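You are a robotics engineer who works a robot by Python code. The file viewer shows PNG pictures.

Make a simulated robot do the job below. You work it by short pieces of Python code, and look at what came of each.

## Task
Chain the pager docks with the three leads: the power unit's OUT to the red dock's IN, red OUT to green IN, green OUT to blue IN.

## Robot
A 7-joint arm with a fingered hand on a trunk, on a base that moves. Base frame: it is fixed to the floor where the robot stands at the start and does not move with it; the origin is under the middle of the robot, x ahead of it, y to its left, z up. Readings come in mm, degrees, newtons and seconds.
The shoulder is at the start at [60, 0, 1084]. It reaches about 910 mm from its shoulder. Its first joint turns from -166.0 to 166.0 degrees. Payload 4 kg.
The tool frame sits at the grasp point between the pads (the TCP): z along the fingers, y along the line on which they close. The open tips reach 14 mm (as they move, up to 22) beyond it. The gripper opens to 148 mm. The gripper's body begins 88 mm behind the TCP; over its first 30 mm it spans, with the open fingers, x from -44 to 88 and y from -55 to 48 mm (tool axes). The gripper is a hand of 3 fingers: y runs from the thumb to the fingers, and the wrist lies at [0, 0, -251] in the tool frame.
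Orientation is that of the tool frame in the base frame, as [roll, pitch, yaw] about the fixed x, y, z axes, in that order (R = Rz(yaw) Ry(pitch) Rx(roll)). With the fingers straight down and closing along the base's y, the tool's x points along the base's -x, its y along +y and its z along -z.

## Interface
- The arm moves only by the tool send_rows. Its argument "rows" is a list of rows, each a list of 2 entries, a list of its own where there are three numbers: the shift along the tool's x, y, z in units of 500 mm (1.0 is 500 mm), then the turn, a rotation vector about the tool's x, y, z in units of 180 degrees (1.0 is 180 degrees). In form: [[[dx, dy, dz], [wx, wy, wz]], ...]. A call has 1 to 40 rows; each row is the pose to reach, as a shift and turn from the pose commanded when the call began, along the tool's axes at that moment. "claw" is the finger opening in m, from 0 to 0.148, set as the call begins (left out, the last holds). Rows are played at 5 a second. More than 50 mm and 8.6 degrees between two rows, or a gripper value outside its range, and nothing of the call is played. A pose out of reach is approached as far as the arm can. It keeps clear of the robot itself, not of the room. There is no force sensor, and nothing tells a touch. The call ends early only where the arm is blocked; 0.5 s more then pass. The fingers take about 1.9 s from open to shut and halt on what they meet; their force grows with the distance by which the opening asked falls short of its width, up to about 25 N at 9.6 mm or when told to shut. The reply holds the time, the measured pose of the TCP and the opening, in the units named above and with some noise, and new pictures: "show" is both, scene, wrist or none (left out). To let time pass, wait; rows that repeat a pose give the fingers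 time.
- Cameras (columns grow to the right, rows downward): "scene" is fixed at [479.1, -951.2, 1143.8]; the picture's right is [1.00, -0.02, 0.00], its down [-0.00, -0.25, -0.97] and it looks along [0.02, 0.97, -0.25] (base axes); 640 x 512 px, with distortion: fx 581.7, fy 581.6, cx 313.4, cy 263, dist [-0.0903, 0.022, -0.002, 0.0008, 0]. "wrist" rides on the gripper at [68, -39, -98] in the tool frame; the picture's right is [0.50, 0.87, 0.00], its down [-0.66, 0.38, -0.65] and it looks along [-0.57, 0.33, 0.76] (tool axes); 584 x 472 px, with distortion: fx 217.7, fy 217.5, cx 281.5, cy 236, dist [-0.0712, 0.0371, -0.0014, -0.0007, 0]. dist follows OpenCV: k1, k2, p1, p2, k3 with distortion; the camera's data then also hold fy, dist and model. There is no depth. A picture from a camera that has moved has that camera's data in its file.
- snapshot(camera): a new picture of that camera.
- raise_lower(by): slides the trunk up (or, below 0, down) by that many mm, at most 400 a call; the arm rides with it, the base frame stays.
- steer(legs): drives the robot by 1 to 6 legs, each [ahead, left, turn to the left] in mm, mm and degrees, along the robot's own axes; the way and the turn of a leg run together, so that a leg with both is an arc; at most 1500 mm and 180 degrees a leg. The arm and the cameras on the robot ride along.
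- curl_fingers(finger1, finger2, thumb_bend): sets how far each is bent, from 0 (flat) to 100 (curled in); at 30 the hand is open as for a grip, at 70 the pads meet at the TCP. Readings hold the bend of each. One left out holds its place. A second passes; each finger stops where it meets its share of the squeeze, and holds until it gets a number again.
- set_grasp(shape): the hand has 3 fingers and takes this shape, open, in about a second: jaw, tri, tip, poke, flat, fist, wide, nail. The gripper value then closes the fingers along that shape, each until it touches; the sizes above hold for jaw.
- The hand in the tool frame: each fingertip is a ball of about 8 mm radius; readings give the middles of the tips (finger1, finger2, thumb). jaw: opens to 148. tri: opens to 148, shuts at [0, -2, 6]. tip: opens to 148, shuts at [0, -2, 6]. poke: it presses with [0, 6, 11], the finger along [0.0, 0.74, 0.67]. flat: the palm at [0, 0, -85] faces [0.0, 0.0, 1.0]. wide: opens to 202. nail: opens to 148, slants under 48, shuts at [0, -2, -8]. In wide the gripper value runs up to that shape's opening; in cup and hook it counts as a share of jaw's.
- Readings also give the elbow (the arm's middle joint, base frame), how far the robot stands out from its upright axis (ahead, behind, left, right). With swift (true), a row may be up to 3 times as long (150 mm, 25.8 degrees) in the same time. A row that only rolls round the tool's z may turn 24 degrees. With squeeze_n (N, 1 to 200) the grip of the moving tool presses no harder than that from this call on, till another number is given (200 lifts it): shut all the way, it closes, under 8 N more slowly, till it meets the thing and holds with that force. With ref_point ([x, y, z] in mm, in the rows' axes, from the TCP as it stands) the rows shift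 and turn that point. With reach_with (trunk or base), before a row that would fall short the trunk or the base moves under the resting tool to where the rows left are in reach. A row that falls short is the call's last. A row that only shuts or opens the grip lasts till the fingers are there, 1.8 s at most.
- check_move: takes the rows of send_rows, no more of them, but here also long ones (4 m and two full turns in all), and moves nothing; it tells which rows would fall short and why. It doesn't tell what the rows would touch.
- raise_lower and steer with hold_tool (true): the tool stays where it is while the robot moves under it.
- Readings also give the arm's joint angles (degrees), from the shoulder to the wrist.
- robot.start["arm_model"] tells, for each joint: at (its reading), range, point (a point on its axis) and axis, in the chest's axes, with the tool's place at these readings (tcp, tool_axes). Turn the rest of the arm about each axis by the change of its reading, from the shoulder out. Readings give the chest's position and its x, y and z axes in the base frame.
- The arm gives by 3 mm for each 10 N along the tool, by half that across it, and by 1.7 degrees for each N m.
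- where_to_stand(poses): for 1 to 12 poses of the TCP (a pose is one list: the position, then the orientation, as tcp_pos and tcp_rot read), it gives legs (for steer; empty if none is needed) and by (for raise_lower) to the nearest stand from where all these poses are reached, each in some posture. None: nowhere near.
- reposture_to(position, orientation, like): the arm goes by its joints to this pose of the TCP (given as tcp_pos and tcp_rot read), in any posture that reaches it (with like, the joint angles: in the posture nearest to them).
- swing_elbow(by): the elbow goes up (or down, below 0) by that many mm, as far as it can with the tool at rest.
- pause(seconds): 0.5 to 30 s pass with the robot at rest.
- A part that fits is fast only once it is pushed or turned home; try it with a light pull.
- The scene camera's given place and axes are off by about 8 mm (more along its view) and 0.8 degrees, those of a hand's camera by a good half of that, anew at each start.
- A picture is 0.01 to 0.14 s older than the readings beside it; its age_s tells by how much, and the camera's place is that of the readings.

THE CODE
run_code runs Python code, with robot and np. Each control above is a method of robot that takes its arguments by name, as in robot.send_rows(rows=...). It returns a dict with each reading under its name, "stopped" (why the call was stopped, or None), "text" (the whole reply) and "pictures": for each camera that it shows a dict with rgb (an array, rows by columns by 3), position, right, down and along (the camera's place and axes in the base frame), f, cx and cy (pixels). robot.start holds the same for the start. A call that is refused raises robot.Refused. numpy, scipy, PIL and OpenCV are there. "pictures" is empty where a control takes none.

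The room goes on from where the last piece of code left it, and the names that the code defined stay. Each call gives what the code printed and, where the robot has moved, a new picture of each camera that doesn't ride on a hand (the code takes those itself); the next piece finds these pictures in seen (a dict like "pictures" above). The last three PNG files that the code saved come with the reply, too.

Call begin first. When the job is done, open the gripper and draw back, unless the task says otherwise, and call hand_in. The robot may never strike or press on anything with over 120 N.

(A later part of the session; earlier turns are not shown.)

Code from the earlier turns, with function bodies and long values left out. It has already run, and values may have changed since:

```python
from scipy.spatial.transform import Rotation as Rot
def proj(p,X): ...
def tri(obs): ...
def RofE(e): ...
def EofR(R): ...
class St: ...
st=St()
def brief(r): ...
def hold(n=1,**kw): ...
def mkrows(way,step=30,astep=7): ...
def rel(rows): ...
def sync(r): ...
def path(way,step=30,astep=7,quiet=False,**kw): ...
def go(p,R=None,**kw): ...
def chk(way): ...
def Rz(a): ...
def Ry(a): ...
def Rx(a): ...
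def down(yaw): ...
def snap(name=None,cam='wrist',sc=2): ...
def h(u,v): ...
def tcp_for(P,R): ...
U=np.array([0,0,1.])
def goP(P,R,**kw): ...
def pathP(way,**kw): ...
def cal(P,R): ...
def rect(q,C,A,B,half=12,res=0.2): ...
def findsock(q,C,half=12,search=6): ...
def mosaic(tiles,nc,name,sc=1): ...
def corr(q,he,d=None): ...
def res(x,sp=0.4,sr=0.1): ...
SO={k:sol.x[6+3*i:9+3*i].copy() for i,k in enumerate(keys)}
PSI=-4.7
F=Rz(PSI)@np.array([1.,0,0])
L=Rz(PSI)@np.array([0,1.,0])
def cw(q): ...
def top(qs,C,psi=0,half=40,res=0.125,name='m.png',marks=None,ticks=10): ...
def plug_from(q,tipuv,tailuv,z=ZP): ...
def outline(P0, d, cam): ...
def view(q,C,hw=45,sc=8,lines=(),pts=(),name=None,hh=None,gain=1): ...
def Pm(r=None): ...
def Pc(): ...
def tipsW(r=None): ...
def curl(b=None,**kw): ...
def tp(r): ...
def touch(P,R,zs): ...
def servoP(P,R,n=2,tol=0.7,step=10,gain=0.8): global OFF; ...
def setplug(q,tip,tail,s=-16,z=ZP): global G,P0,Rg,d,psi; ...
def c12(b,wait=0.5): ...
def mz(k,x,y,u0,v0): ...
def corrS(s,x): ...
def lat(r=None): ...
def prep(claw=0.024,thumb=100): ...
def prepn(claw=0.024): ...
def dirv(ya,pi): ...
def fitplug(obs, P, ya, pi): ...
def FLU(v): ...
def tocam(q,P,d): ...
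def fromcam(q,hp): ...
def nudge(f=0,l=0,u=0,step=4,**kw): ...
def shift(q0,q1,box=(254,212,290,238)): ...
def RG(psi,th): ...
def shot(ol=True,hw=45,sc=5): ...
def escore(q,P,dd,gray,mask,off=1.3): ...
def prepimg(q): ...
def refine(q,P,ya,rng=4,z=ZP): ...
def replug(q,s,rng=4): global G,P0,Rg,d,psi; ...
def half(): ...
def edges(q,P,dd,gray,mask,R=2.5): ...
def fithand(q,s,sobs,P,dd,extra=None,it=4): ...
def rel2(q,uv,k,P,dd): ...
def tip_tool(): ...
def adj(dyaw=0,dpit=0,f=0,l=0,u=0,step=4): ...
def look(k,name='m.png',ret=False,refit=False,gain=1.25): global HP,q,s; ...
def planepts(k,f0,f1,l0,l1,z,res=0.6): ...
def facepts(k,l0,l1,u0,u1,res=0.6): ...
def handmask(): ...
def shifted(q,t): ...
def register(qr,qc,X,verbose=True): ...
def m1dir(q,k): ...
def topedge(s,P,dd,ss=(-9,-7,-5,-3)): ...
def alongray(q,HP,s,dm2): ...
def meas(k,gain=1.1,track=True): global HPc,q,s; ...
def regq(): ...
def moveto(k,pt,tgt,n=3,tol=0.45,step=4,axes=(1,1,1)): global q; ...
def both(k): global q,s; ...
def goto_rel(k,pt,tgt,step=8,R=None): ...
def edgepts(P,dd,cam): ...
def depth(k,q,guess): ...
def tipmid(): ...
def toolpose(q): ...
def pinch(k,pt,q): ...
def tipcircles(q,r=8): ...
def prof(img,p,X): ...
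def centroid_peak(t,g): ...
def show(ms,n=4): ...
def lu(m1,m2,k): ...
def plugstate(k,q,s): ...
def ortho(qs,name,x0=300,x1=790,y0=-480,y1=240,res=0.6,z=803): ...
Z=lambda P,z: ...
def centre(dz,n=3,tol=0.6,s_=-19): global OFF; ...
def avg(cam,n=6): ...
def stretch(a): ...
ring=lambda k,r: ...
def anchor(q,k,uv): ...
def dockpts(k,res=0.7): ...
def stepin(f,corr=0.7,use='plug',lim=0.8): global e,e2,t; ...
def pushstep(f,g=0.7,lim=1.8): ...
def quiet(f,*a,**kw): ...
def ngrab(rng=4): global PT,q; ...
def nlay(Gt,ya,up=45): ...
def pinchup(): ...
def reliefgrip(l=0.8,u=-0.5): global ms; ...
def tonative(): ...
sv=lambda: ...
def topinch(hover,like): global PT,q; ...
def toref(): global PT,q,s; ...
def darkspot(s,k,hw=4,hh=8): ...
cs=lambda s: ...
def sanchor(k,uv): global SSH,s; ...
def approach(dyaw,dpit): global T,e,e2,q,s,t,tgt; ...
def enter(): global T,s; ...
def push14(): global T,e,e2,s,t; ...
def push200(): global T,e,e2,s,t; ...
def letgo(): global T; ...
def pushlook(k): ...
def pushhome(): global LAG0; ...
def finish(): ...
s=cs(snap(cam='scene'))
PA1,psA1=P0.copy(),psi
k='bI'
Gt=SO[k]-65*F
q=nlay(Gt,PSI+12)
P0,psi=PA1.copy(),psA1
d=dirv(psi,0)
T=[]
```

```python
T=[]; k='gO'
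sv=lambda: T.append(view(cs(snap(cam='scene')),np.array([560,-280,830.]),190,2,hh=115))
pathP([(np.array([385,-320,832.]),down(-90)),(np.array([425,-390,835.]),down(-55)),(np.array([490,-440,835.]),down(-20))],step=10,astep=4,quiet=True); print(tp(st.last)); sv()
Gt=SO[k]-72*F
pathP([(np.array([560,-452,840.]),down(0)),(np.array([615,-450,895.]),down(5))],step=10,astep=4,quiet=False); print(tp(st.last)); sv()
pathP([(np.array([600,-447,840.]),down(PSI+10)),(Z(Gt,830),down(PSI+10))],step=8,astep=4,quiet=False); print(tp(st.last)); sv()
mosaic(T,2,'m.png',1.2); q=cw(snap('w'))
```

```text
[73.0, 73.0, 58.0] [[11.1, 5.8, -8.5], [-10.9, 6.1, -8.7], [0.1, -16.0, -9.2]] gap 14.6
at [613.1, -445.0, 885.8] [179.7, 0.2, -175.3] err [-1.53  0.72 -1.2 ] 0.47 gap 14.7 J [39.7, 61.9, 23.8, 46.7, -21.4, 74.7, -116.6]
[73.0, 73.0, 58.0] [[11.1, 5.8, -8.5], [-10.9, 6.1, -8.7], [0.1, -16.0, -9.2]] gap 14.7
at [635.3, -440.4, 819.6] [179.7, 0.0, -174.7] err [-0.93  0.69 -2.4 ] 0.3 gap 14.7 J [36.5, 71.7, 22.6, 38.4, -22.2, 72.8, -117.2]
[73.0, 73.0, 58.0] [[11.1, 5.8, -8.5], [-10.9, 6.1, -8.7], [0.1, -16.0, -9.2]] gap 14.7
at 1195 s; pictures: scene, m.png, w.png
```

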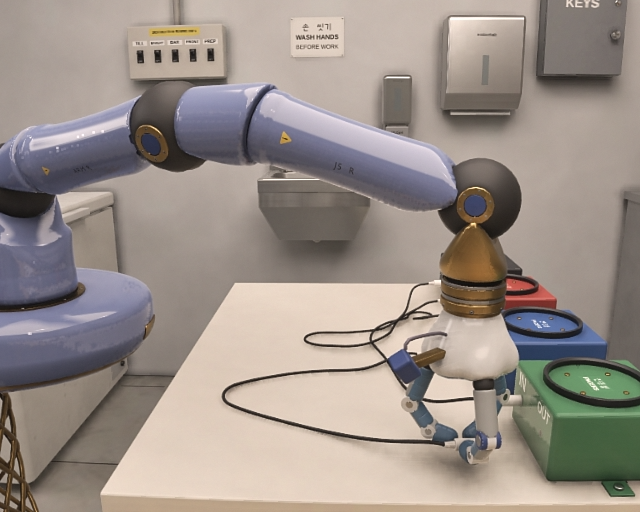

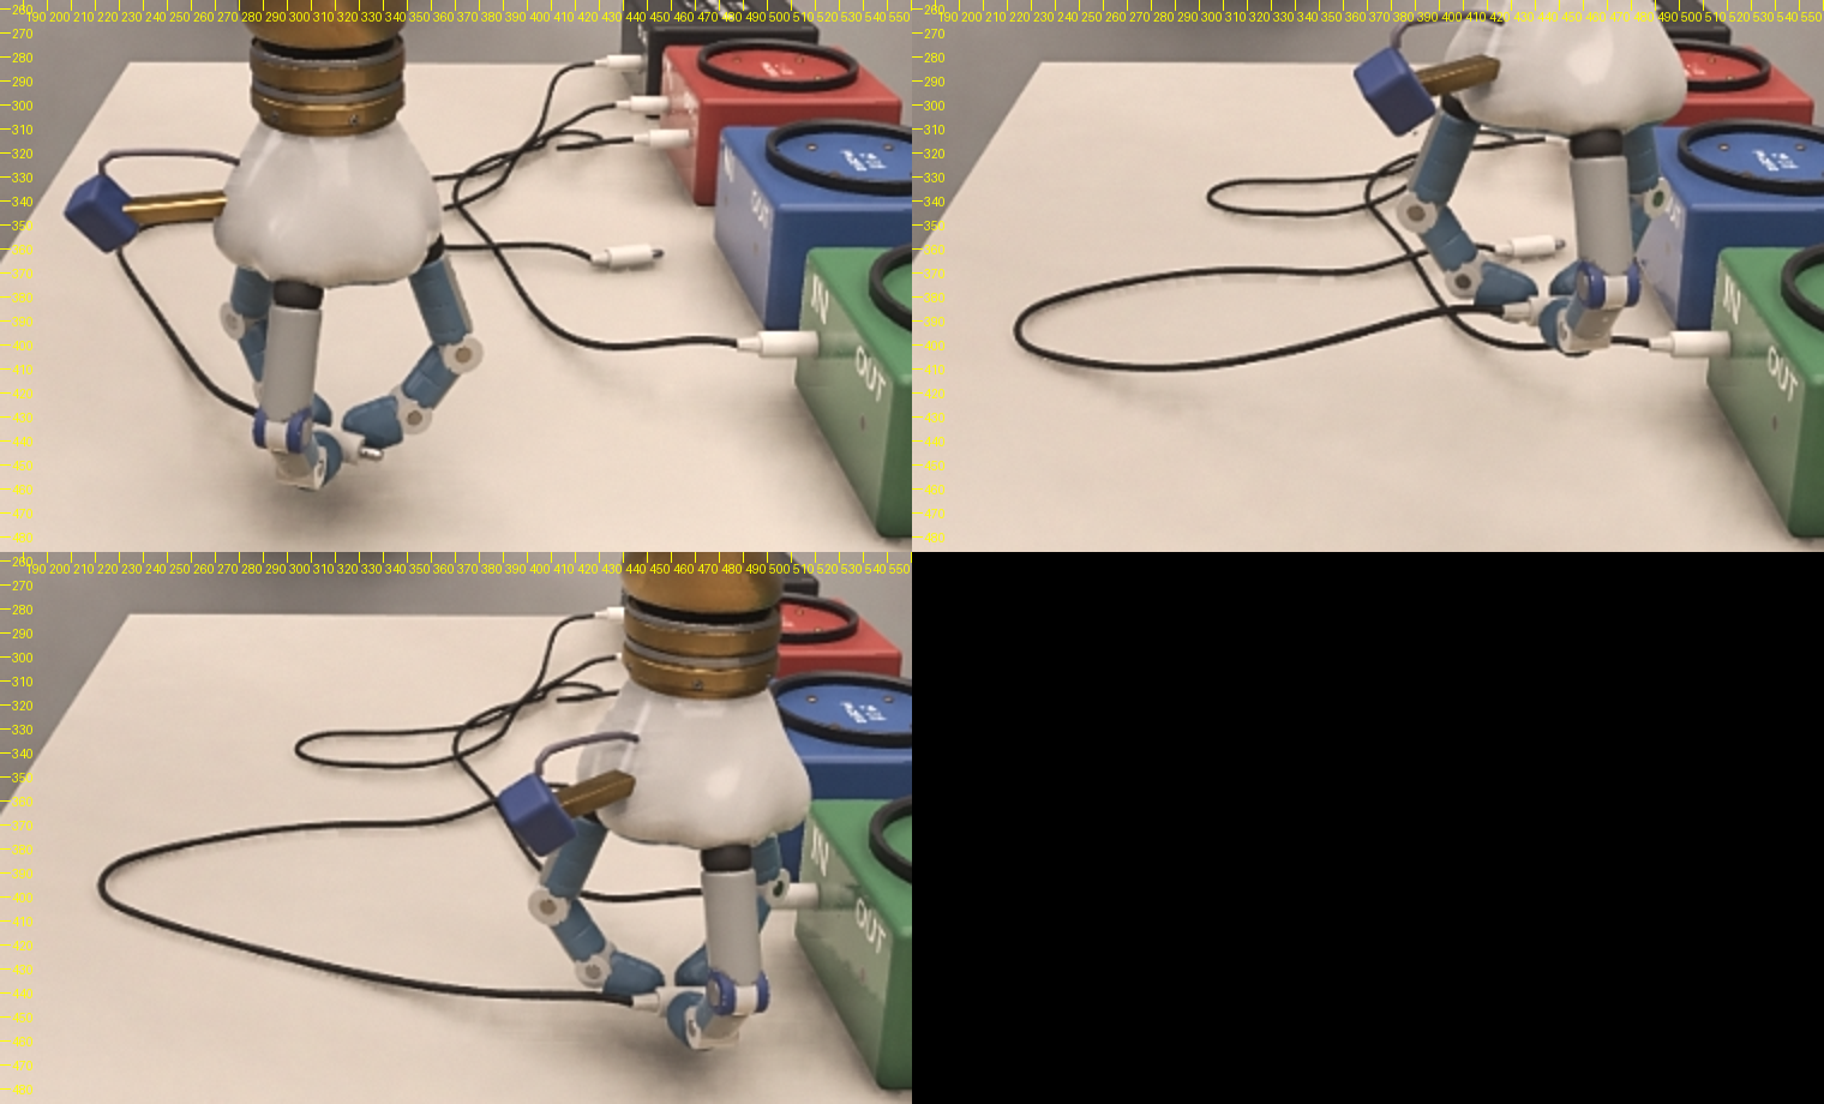

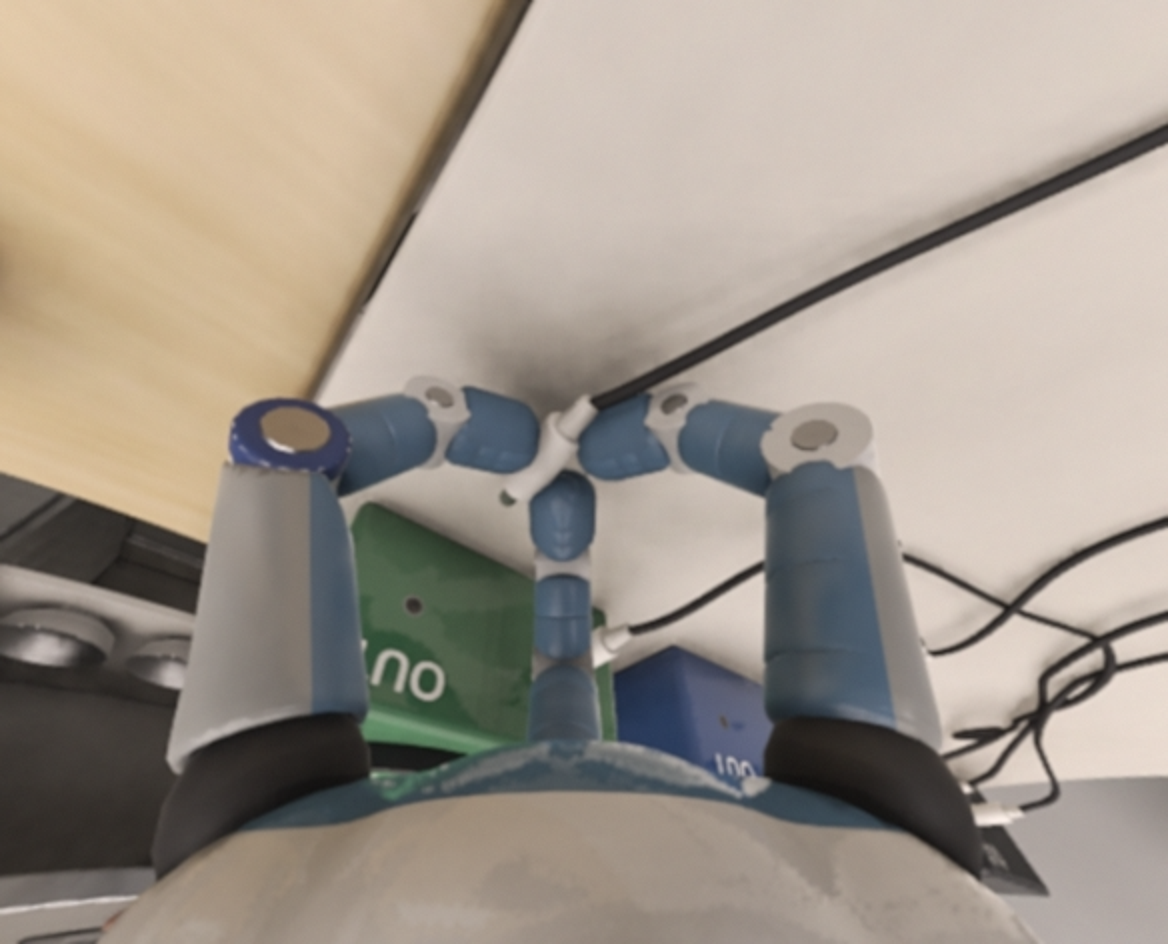

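```python
T=[]
R0_=down(PSI+10); Rl=Rot.from_rotvec(-L*np.radians(22)).as_matrix()@R0_
way=[(np.array([625,-447,900.]),Rot.from_rotvec(-L*np.radians(10)).as_matrix()@R0_),(np.array([660,-450,915.]),Rl),(np.array([708,-452,915.]),Rl)]
chk([(tcp_for(P,R),R) for P,R in way])
pathP(way,step=8,astep=3); print(tp(st.last)); sv()
pathP([way[1],way[0],(np.array([610,-447,850.]),R0_),(Z(Gt,830),R0_)],step=8,astep=3); print(tp(st.last)); sv()
mosaic(T,2,'m.png',1.2); q=cw(snap('w'))
```

```text
every row is in reach
fingertips at the last pose, as now bent (base frame): [[696.0, -443.0, 910.0], [716.0, -441.0, 918.0], [708.0, -465.0, 916.0]]
at [710.1, -448.3, 906.1] [-175.9, 22.0, -173.9] err [-0.54 -0.33 -1.2 ] 0.36 gap 15.0 J [41.0, 61.9, 28.2, 47.9, -18.6, 53.3, -118.0]
[73.0, 73.0, 58.0] [[11.1, 5.8, -8.5], [-10.9, 6.1, -8.7], [0.1, -16.0, -9.2]] gap 15.0
at [634.9, -442.2, 822.2] [-179.9, 0.1, -174.9] err [-1.33 -1.11  0.2 ] 0.25 gap 14.8 J [36.3, 71.1, 21.9, 39.0, -21.7, 72.3, -117.1]
[73.0, 73.0, 58.0] [[11.1, 5.8, -8.5], [-10.9, 6.1, -8.7], [0.1, -16.0, -9.2]] gap 14.8
at 1208 s; pictures: scene, m.png, w.png
```

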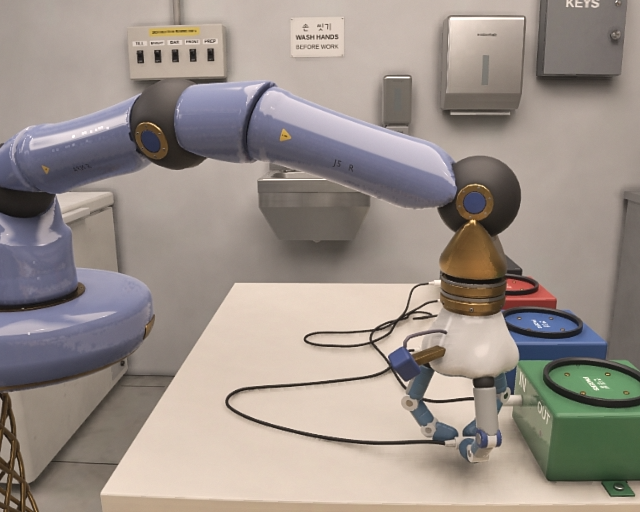

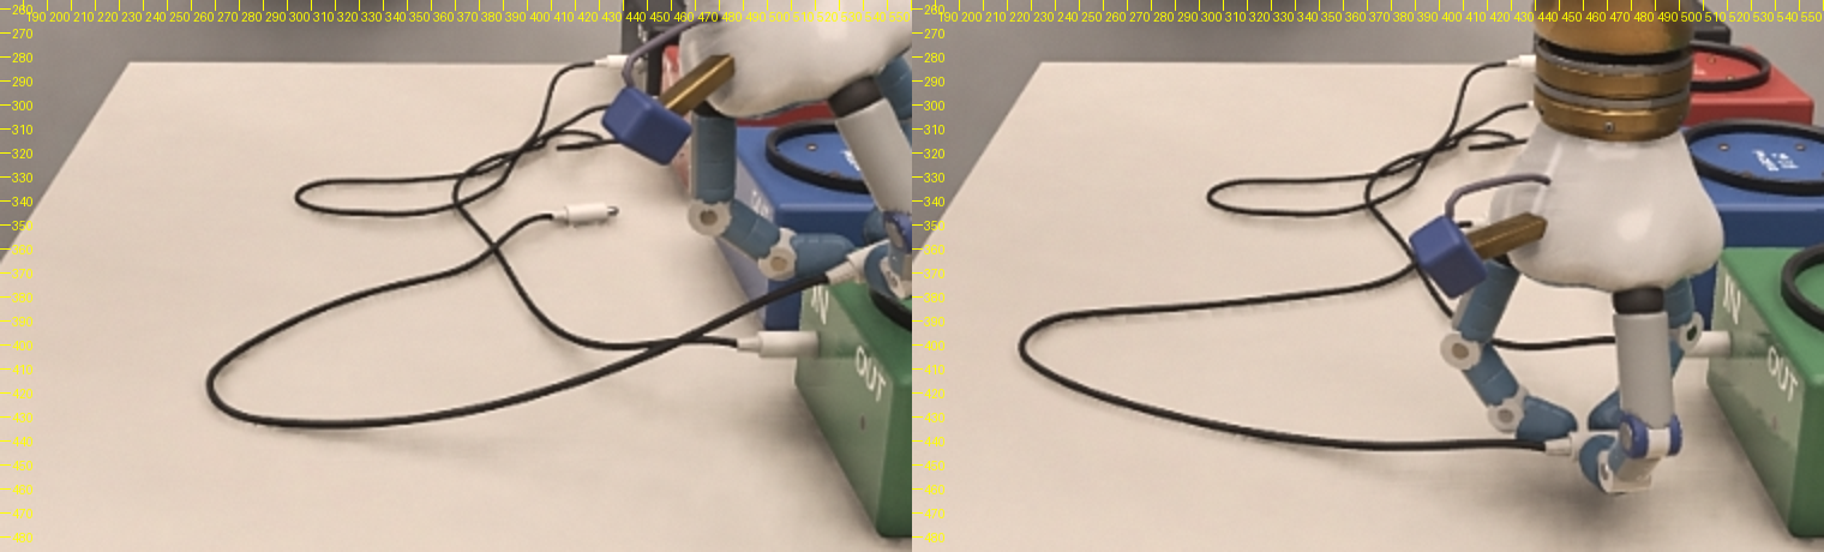

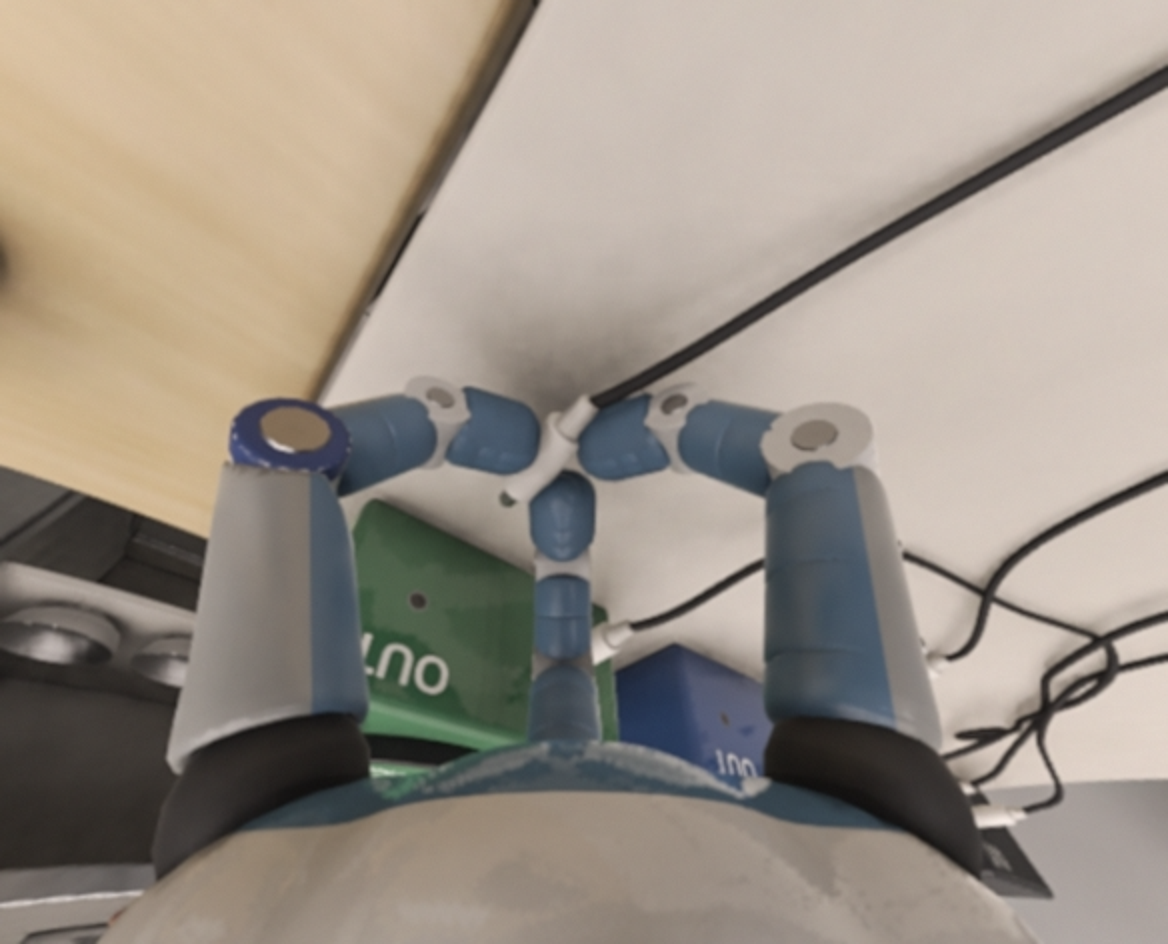

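```python
T=[]
q=nlay(Gt+6*L+2*F,PSI+12); mosaic(T,2,'m.png'); q=cw(snap('w'))
```

```text
[ 638.57 -439.96  808.71] [809.13 809.45 809.93]
at 1215 s; pictures: scene, m.png, w.png
```

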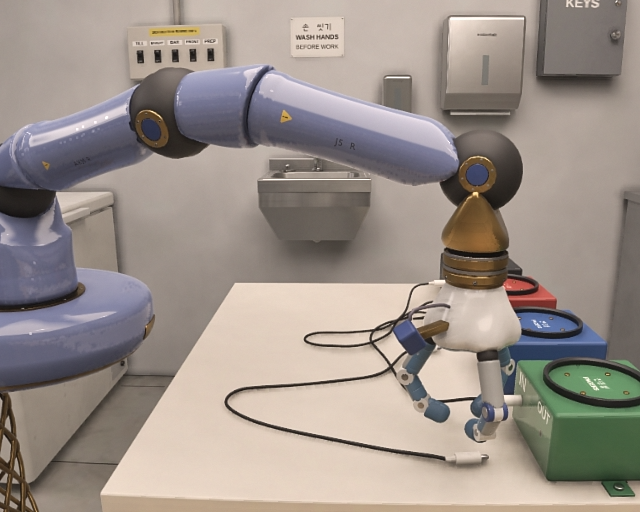

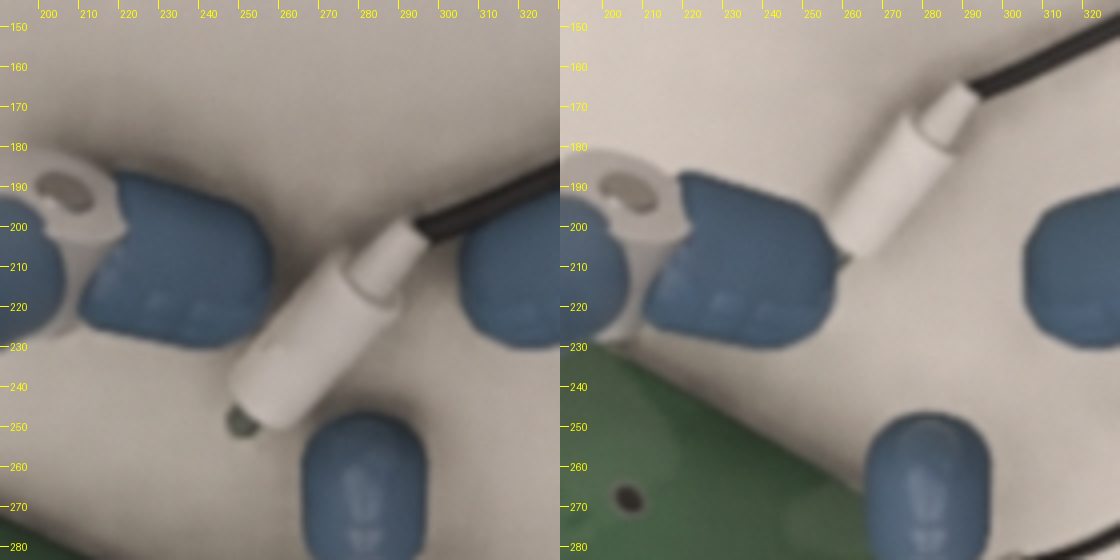

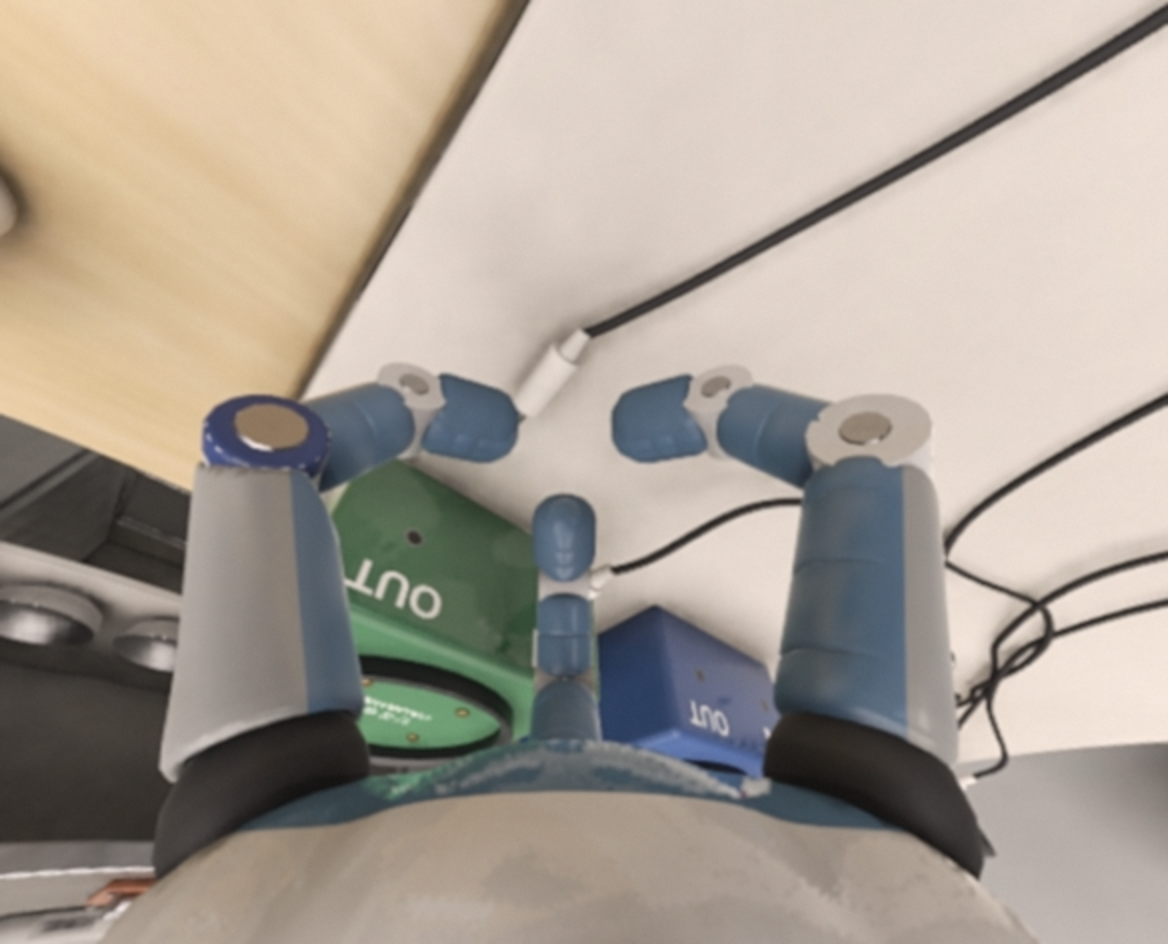

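```python
setplug(q,h(519,417),h(585,335),-19); replug(q,-19,4); print(FLU(P0-SO[k]))
goP(np.array([615,-430,900.]),st.R,step=15,quiet=True)
T=[]; topinch([560,-380,940.],[5,50,-30,85,45,50,115])
```

```text
len 40.595036630975784
plug [ 652.14 -439.34  806.4 ] 0.8
refine: moved [ 1.35 -0.86  0.  ] dyaw 0.3 score 20.1
plug [ 653.48 -440.2   806.4 ] 1.1
[-55.62   6.54 -32.31]
nail [68.0, 68.0, 56.0] [[18.5, 11.2, -8.1], [-17.7, 10.4, -8.8], [-0.1, -20.3, -8.1]] gap 26.1
prep [68.0, 68.0, 100.0] [[18.5, 11.2, -8.1], [-17.7, 10.4, -8.8], [0.0, 28.0, -39.3]] gap 24.6
t 1231.0 pos [567.7, -380.3, 937.1] rot [-162.0, 0.2, -89.0] gap 24.6 stop None J [1.6, 37.8, -42.5, 93.5, 47.4, 50.7, 115.8]
every row is in reach
fingertips at the last pose, as now bent (base frame): [[688.0, -467.0, 842.0], [690.0, -431.0, 842.0], [663.0, -447.0, 866.0]]
at [633.6, -439.1, 875.9] [-162.1, 0.1, -88.9] err [1.03 0.49 1.62] 0.14 gap 24.6 J [12.8, 55.8, -37.6, 70.3, 51.5, 55.1, 118.0]
refine: moved [-0.19  0.2   0.  ] dyaw -0.7 score 23.0
plug [ 653.29 -440.    806.4 ] 0.4
  err [-1.27 -0.16 -3.47] psi 0.6
  err [ 0.48  0.09 -0.75] psi 0.9
  err [ 0.55 -0.43  1.51] psi 0.6
at 1237 s; pictures: scene, w.png, m.png
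```

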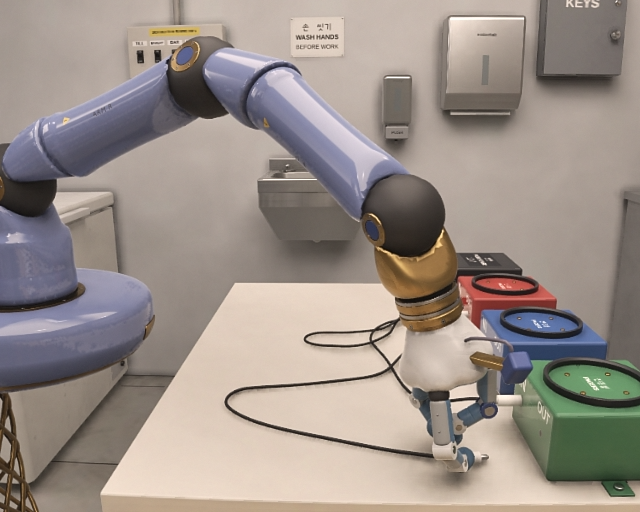

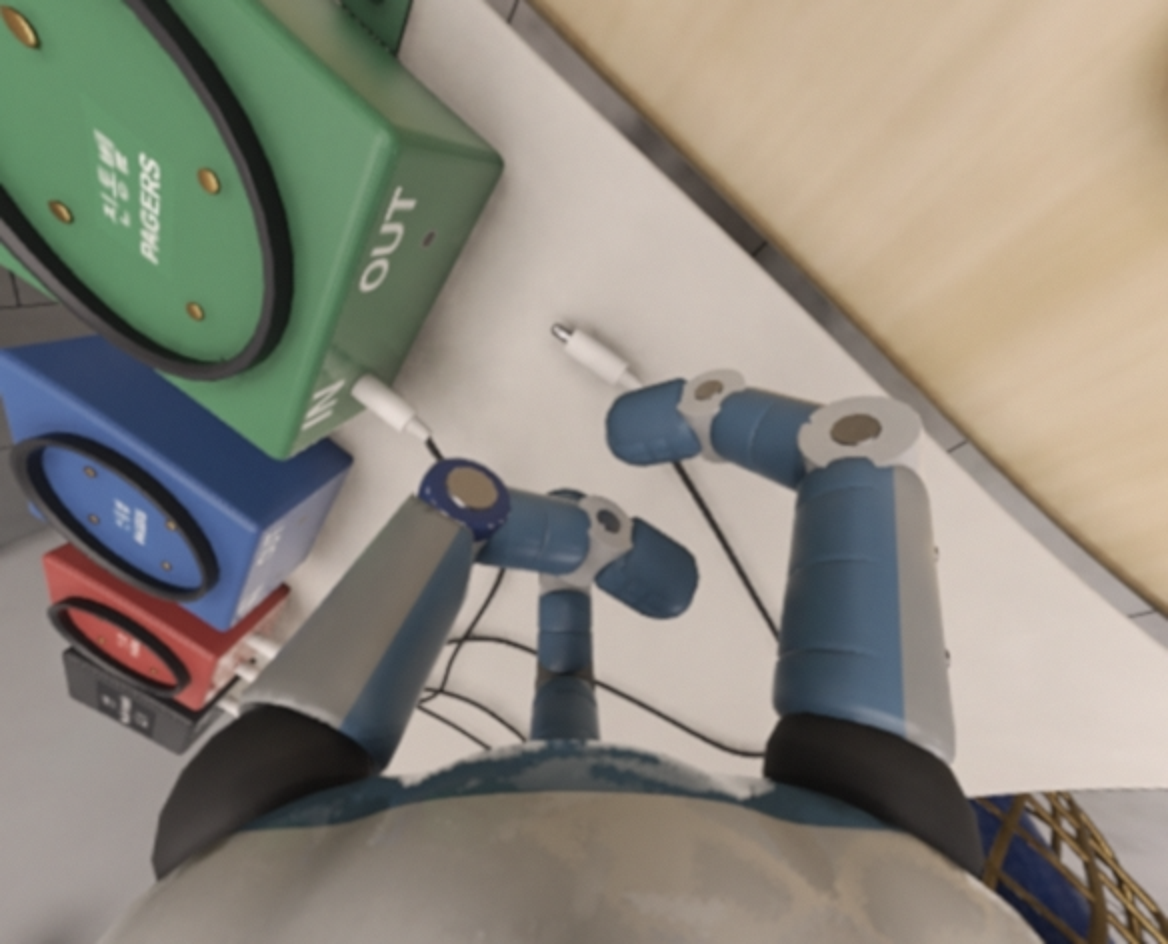

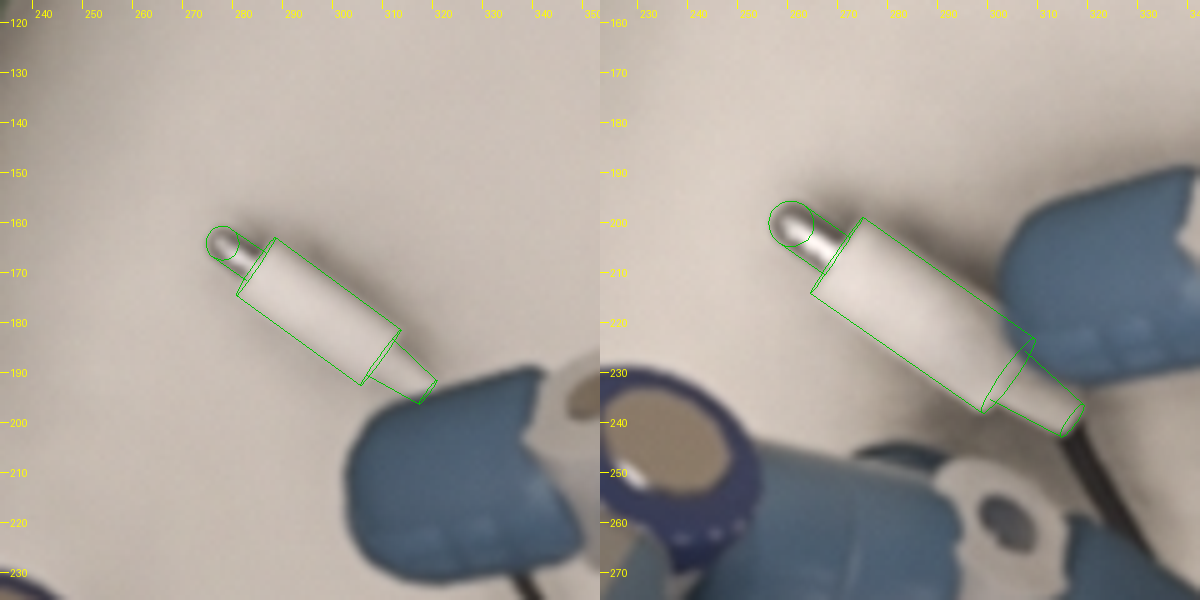

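```python
T=[]; pinchup()
```

```text
[-1.12 -1.3   4.12] [812.74 813.46 836.55]
c 86 [71.0, 71.0, 99.0] [[12.5, 5.7, -3.6], [-11.5, 5.5, -4.8]] [810.43 811.51]
half 12.0 lat -1.3 -1.0 z -3.6 -4.8
c 90 [71.0, 71.0, 100.0] [[11.2, 5.4, -2.7], [-11.8, 5.3, -2.2]] [811.96 811.39]
half 11.5 lat -0.9 -1.3 z -2.7 -2.2
c 90 [71.0, 71.0, 100.0] [[10.9, 3.8, -2.1], [-11.1, 5.1, -1.9]] [812.98 812.27]
half 11.0 lat -2.2 -1.1 z -2.1 -1.9
half 11.0 lat -2.2 -1.1 z -2.1 -1.9
at 1246 s; pictures: scene, m.png
```

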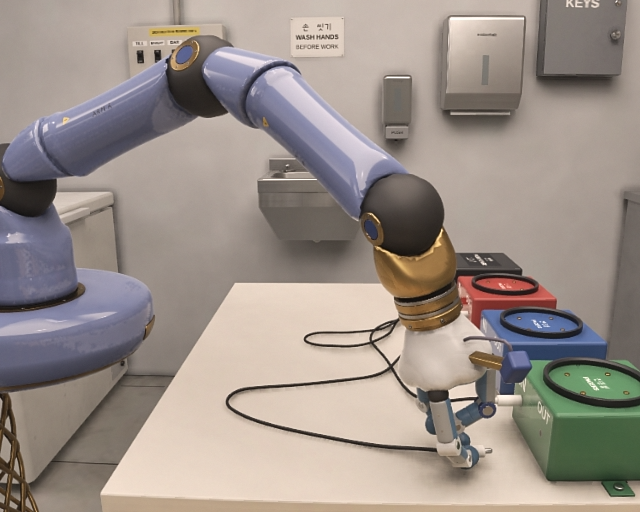

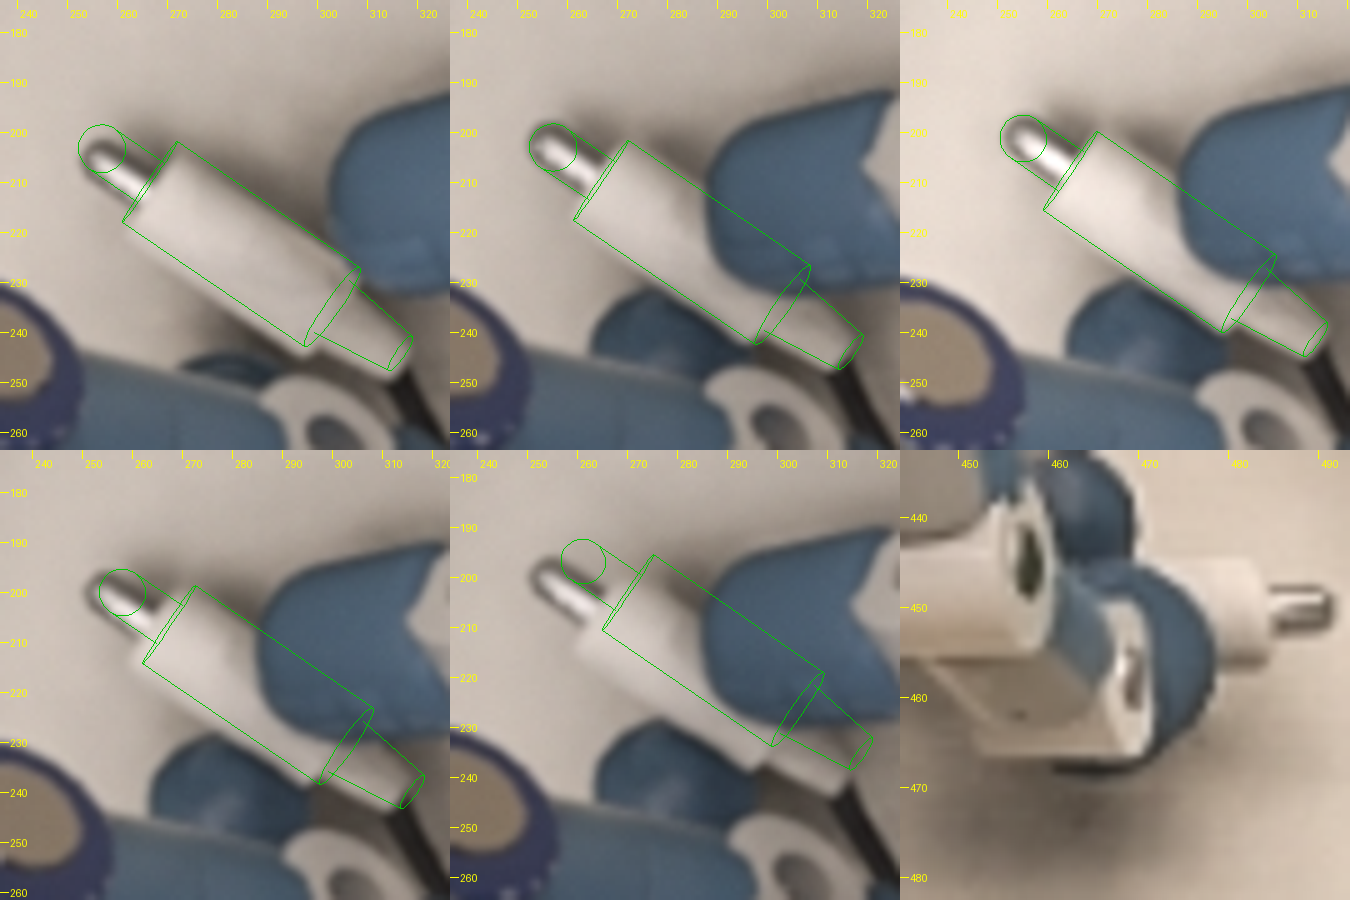

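```python
toref()
```

```text
at [659.1, -446.3, 843.5] [-161.8, -0.3, -94.3] err [-0.51  0.96  2.09] 0.54 gap 32.1 J [13.4, 62.5, -37.4, 63.1, 52.4, 53.1, 126.1]
half 11.4 lat -1.8 -1.1 z -1.9 -1.9
[213.93 170.1 ] 17.039238 [215.6  171.18] [540.08 432.37]
at 1249 s; pictures: scene, m.png, w.png
```

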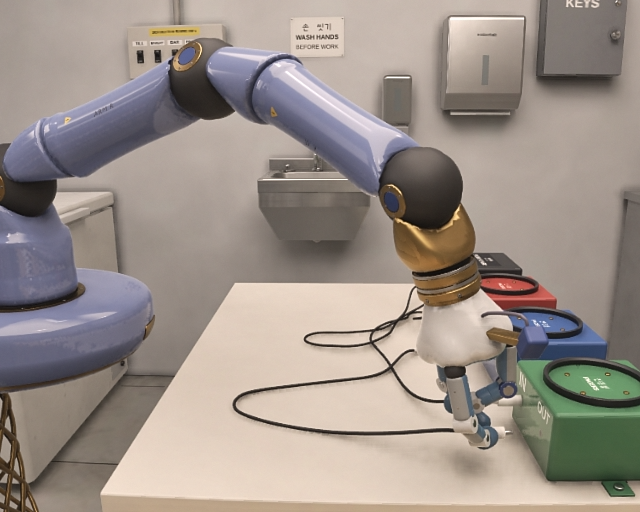

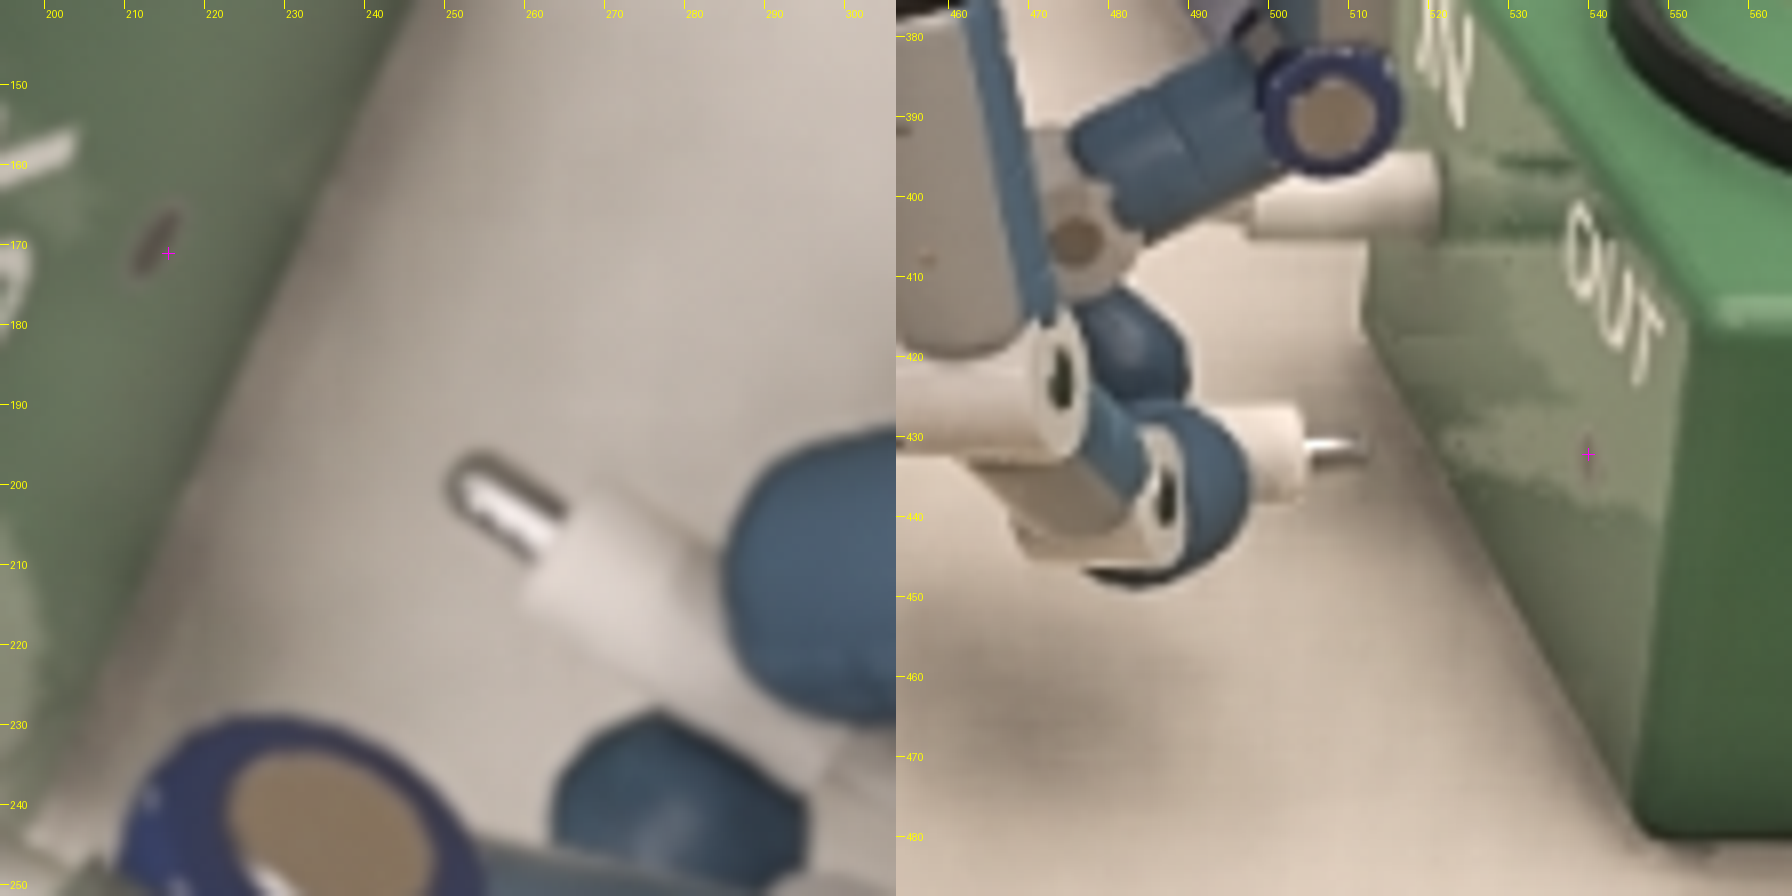

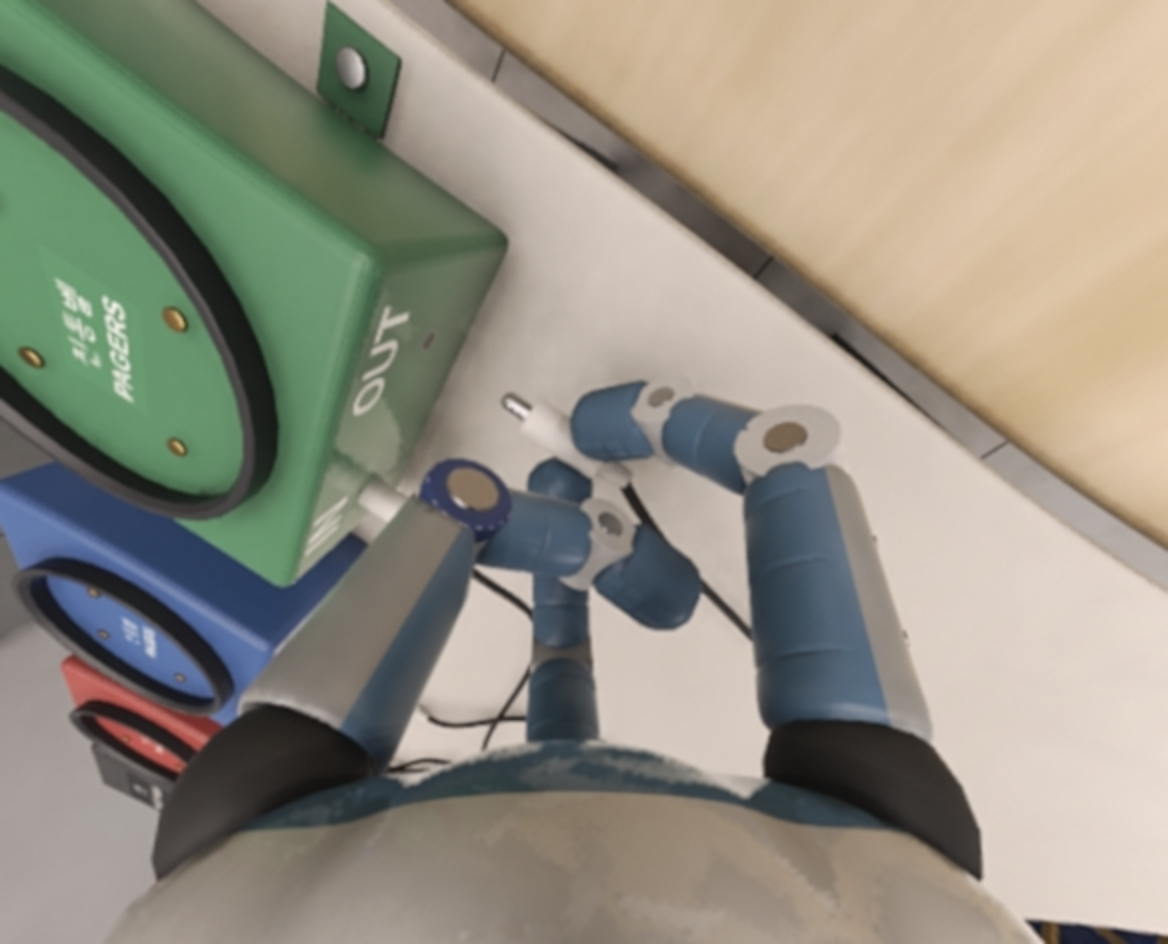

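```python
sanchor(k,(540.0,432.7))
qr=anchor(q,k,(213.95,170.1)); XP=dockpts(k)
P=tri([(qr,(264,207)),(s,(503.3,431.9))])[0]
sob=[(0,(503.3,431.9),(.6,.25)),(6.75,(509.7,431.9),(.8,.35)),(-52,(452,430.2),(6,1.2))]
Ph,dh=fithand(qr,s,sob,P,dirv(PSI,0),it=5)
HP=tocam(qr,Ph,dh); HPc=HP
print(FLU(Ph+9.5*dh-SO[k]),topedge(s,Ph,dh))
mosaic([view(qr,Ph-5*dh,40,10,outline(Ph,dh,qr['position'])),view(s,Ph-16*dh,40,10,outline(Ph,dh,s['position']))],2,'m.png')
```

```text
scene shift [-0.43  0.36  0.34]
anchor shift [-1.02  0.15 -0.32]
fit [ 672.43 -446.66  838.61] yaw-PSI -2.4 pitch -0.4 n=21 rms 0.41 tipsmid-face [-18.57  -0.97   5.17]
[-26.72   1.26  -0.18] [-0.5  -0.44 -0.31 -0.12]
at 1249 s; pictures: m.png
```

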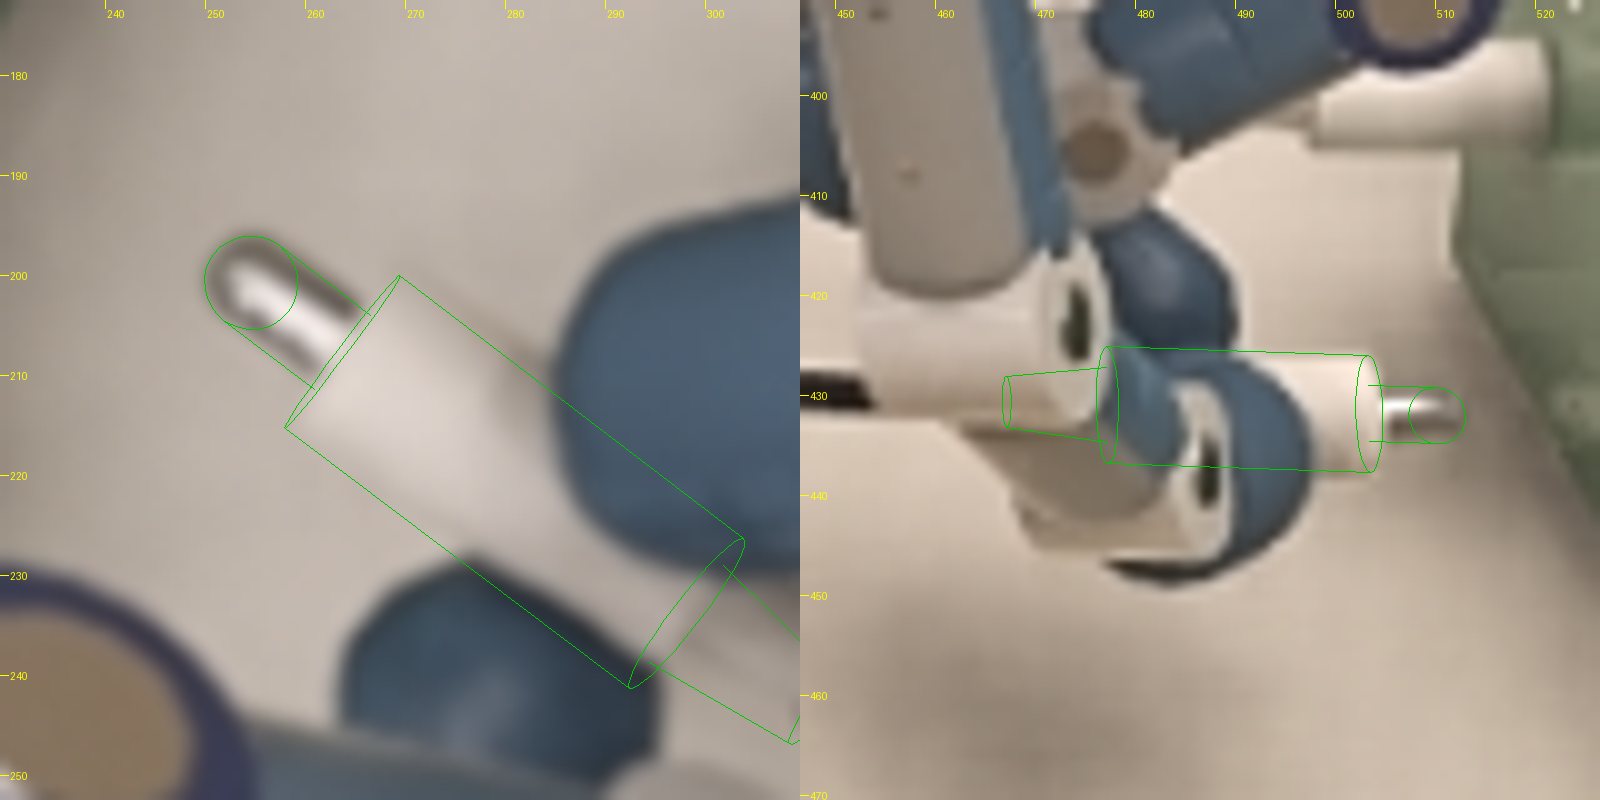

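```python
approach(-1.0,0.3)
```

```text
hand [-10.7   -0.35  -0.6 ] | plug tip [-10.54  -0.48  -0.69] yaw -3.0 edge 0.1 half 11.4 lat -1.8 -1.1 z -1.9 -1.9
hand [-5.81  0.14  0.4 ] | plug tip [-5.62  0.31  0.46] yaw 0.1 edge 0.8 half 11.4 lat -1.8 -1.1 z -1.9 -1.9
at 1253 s; pictures: scene, m.png
```

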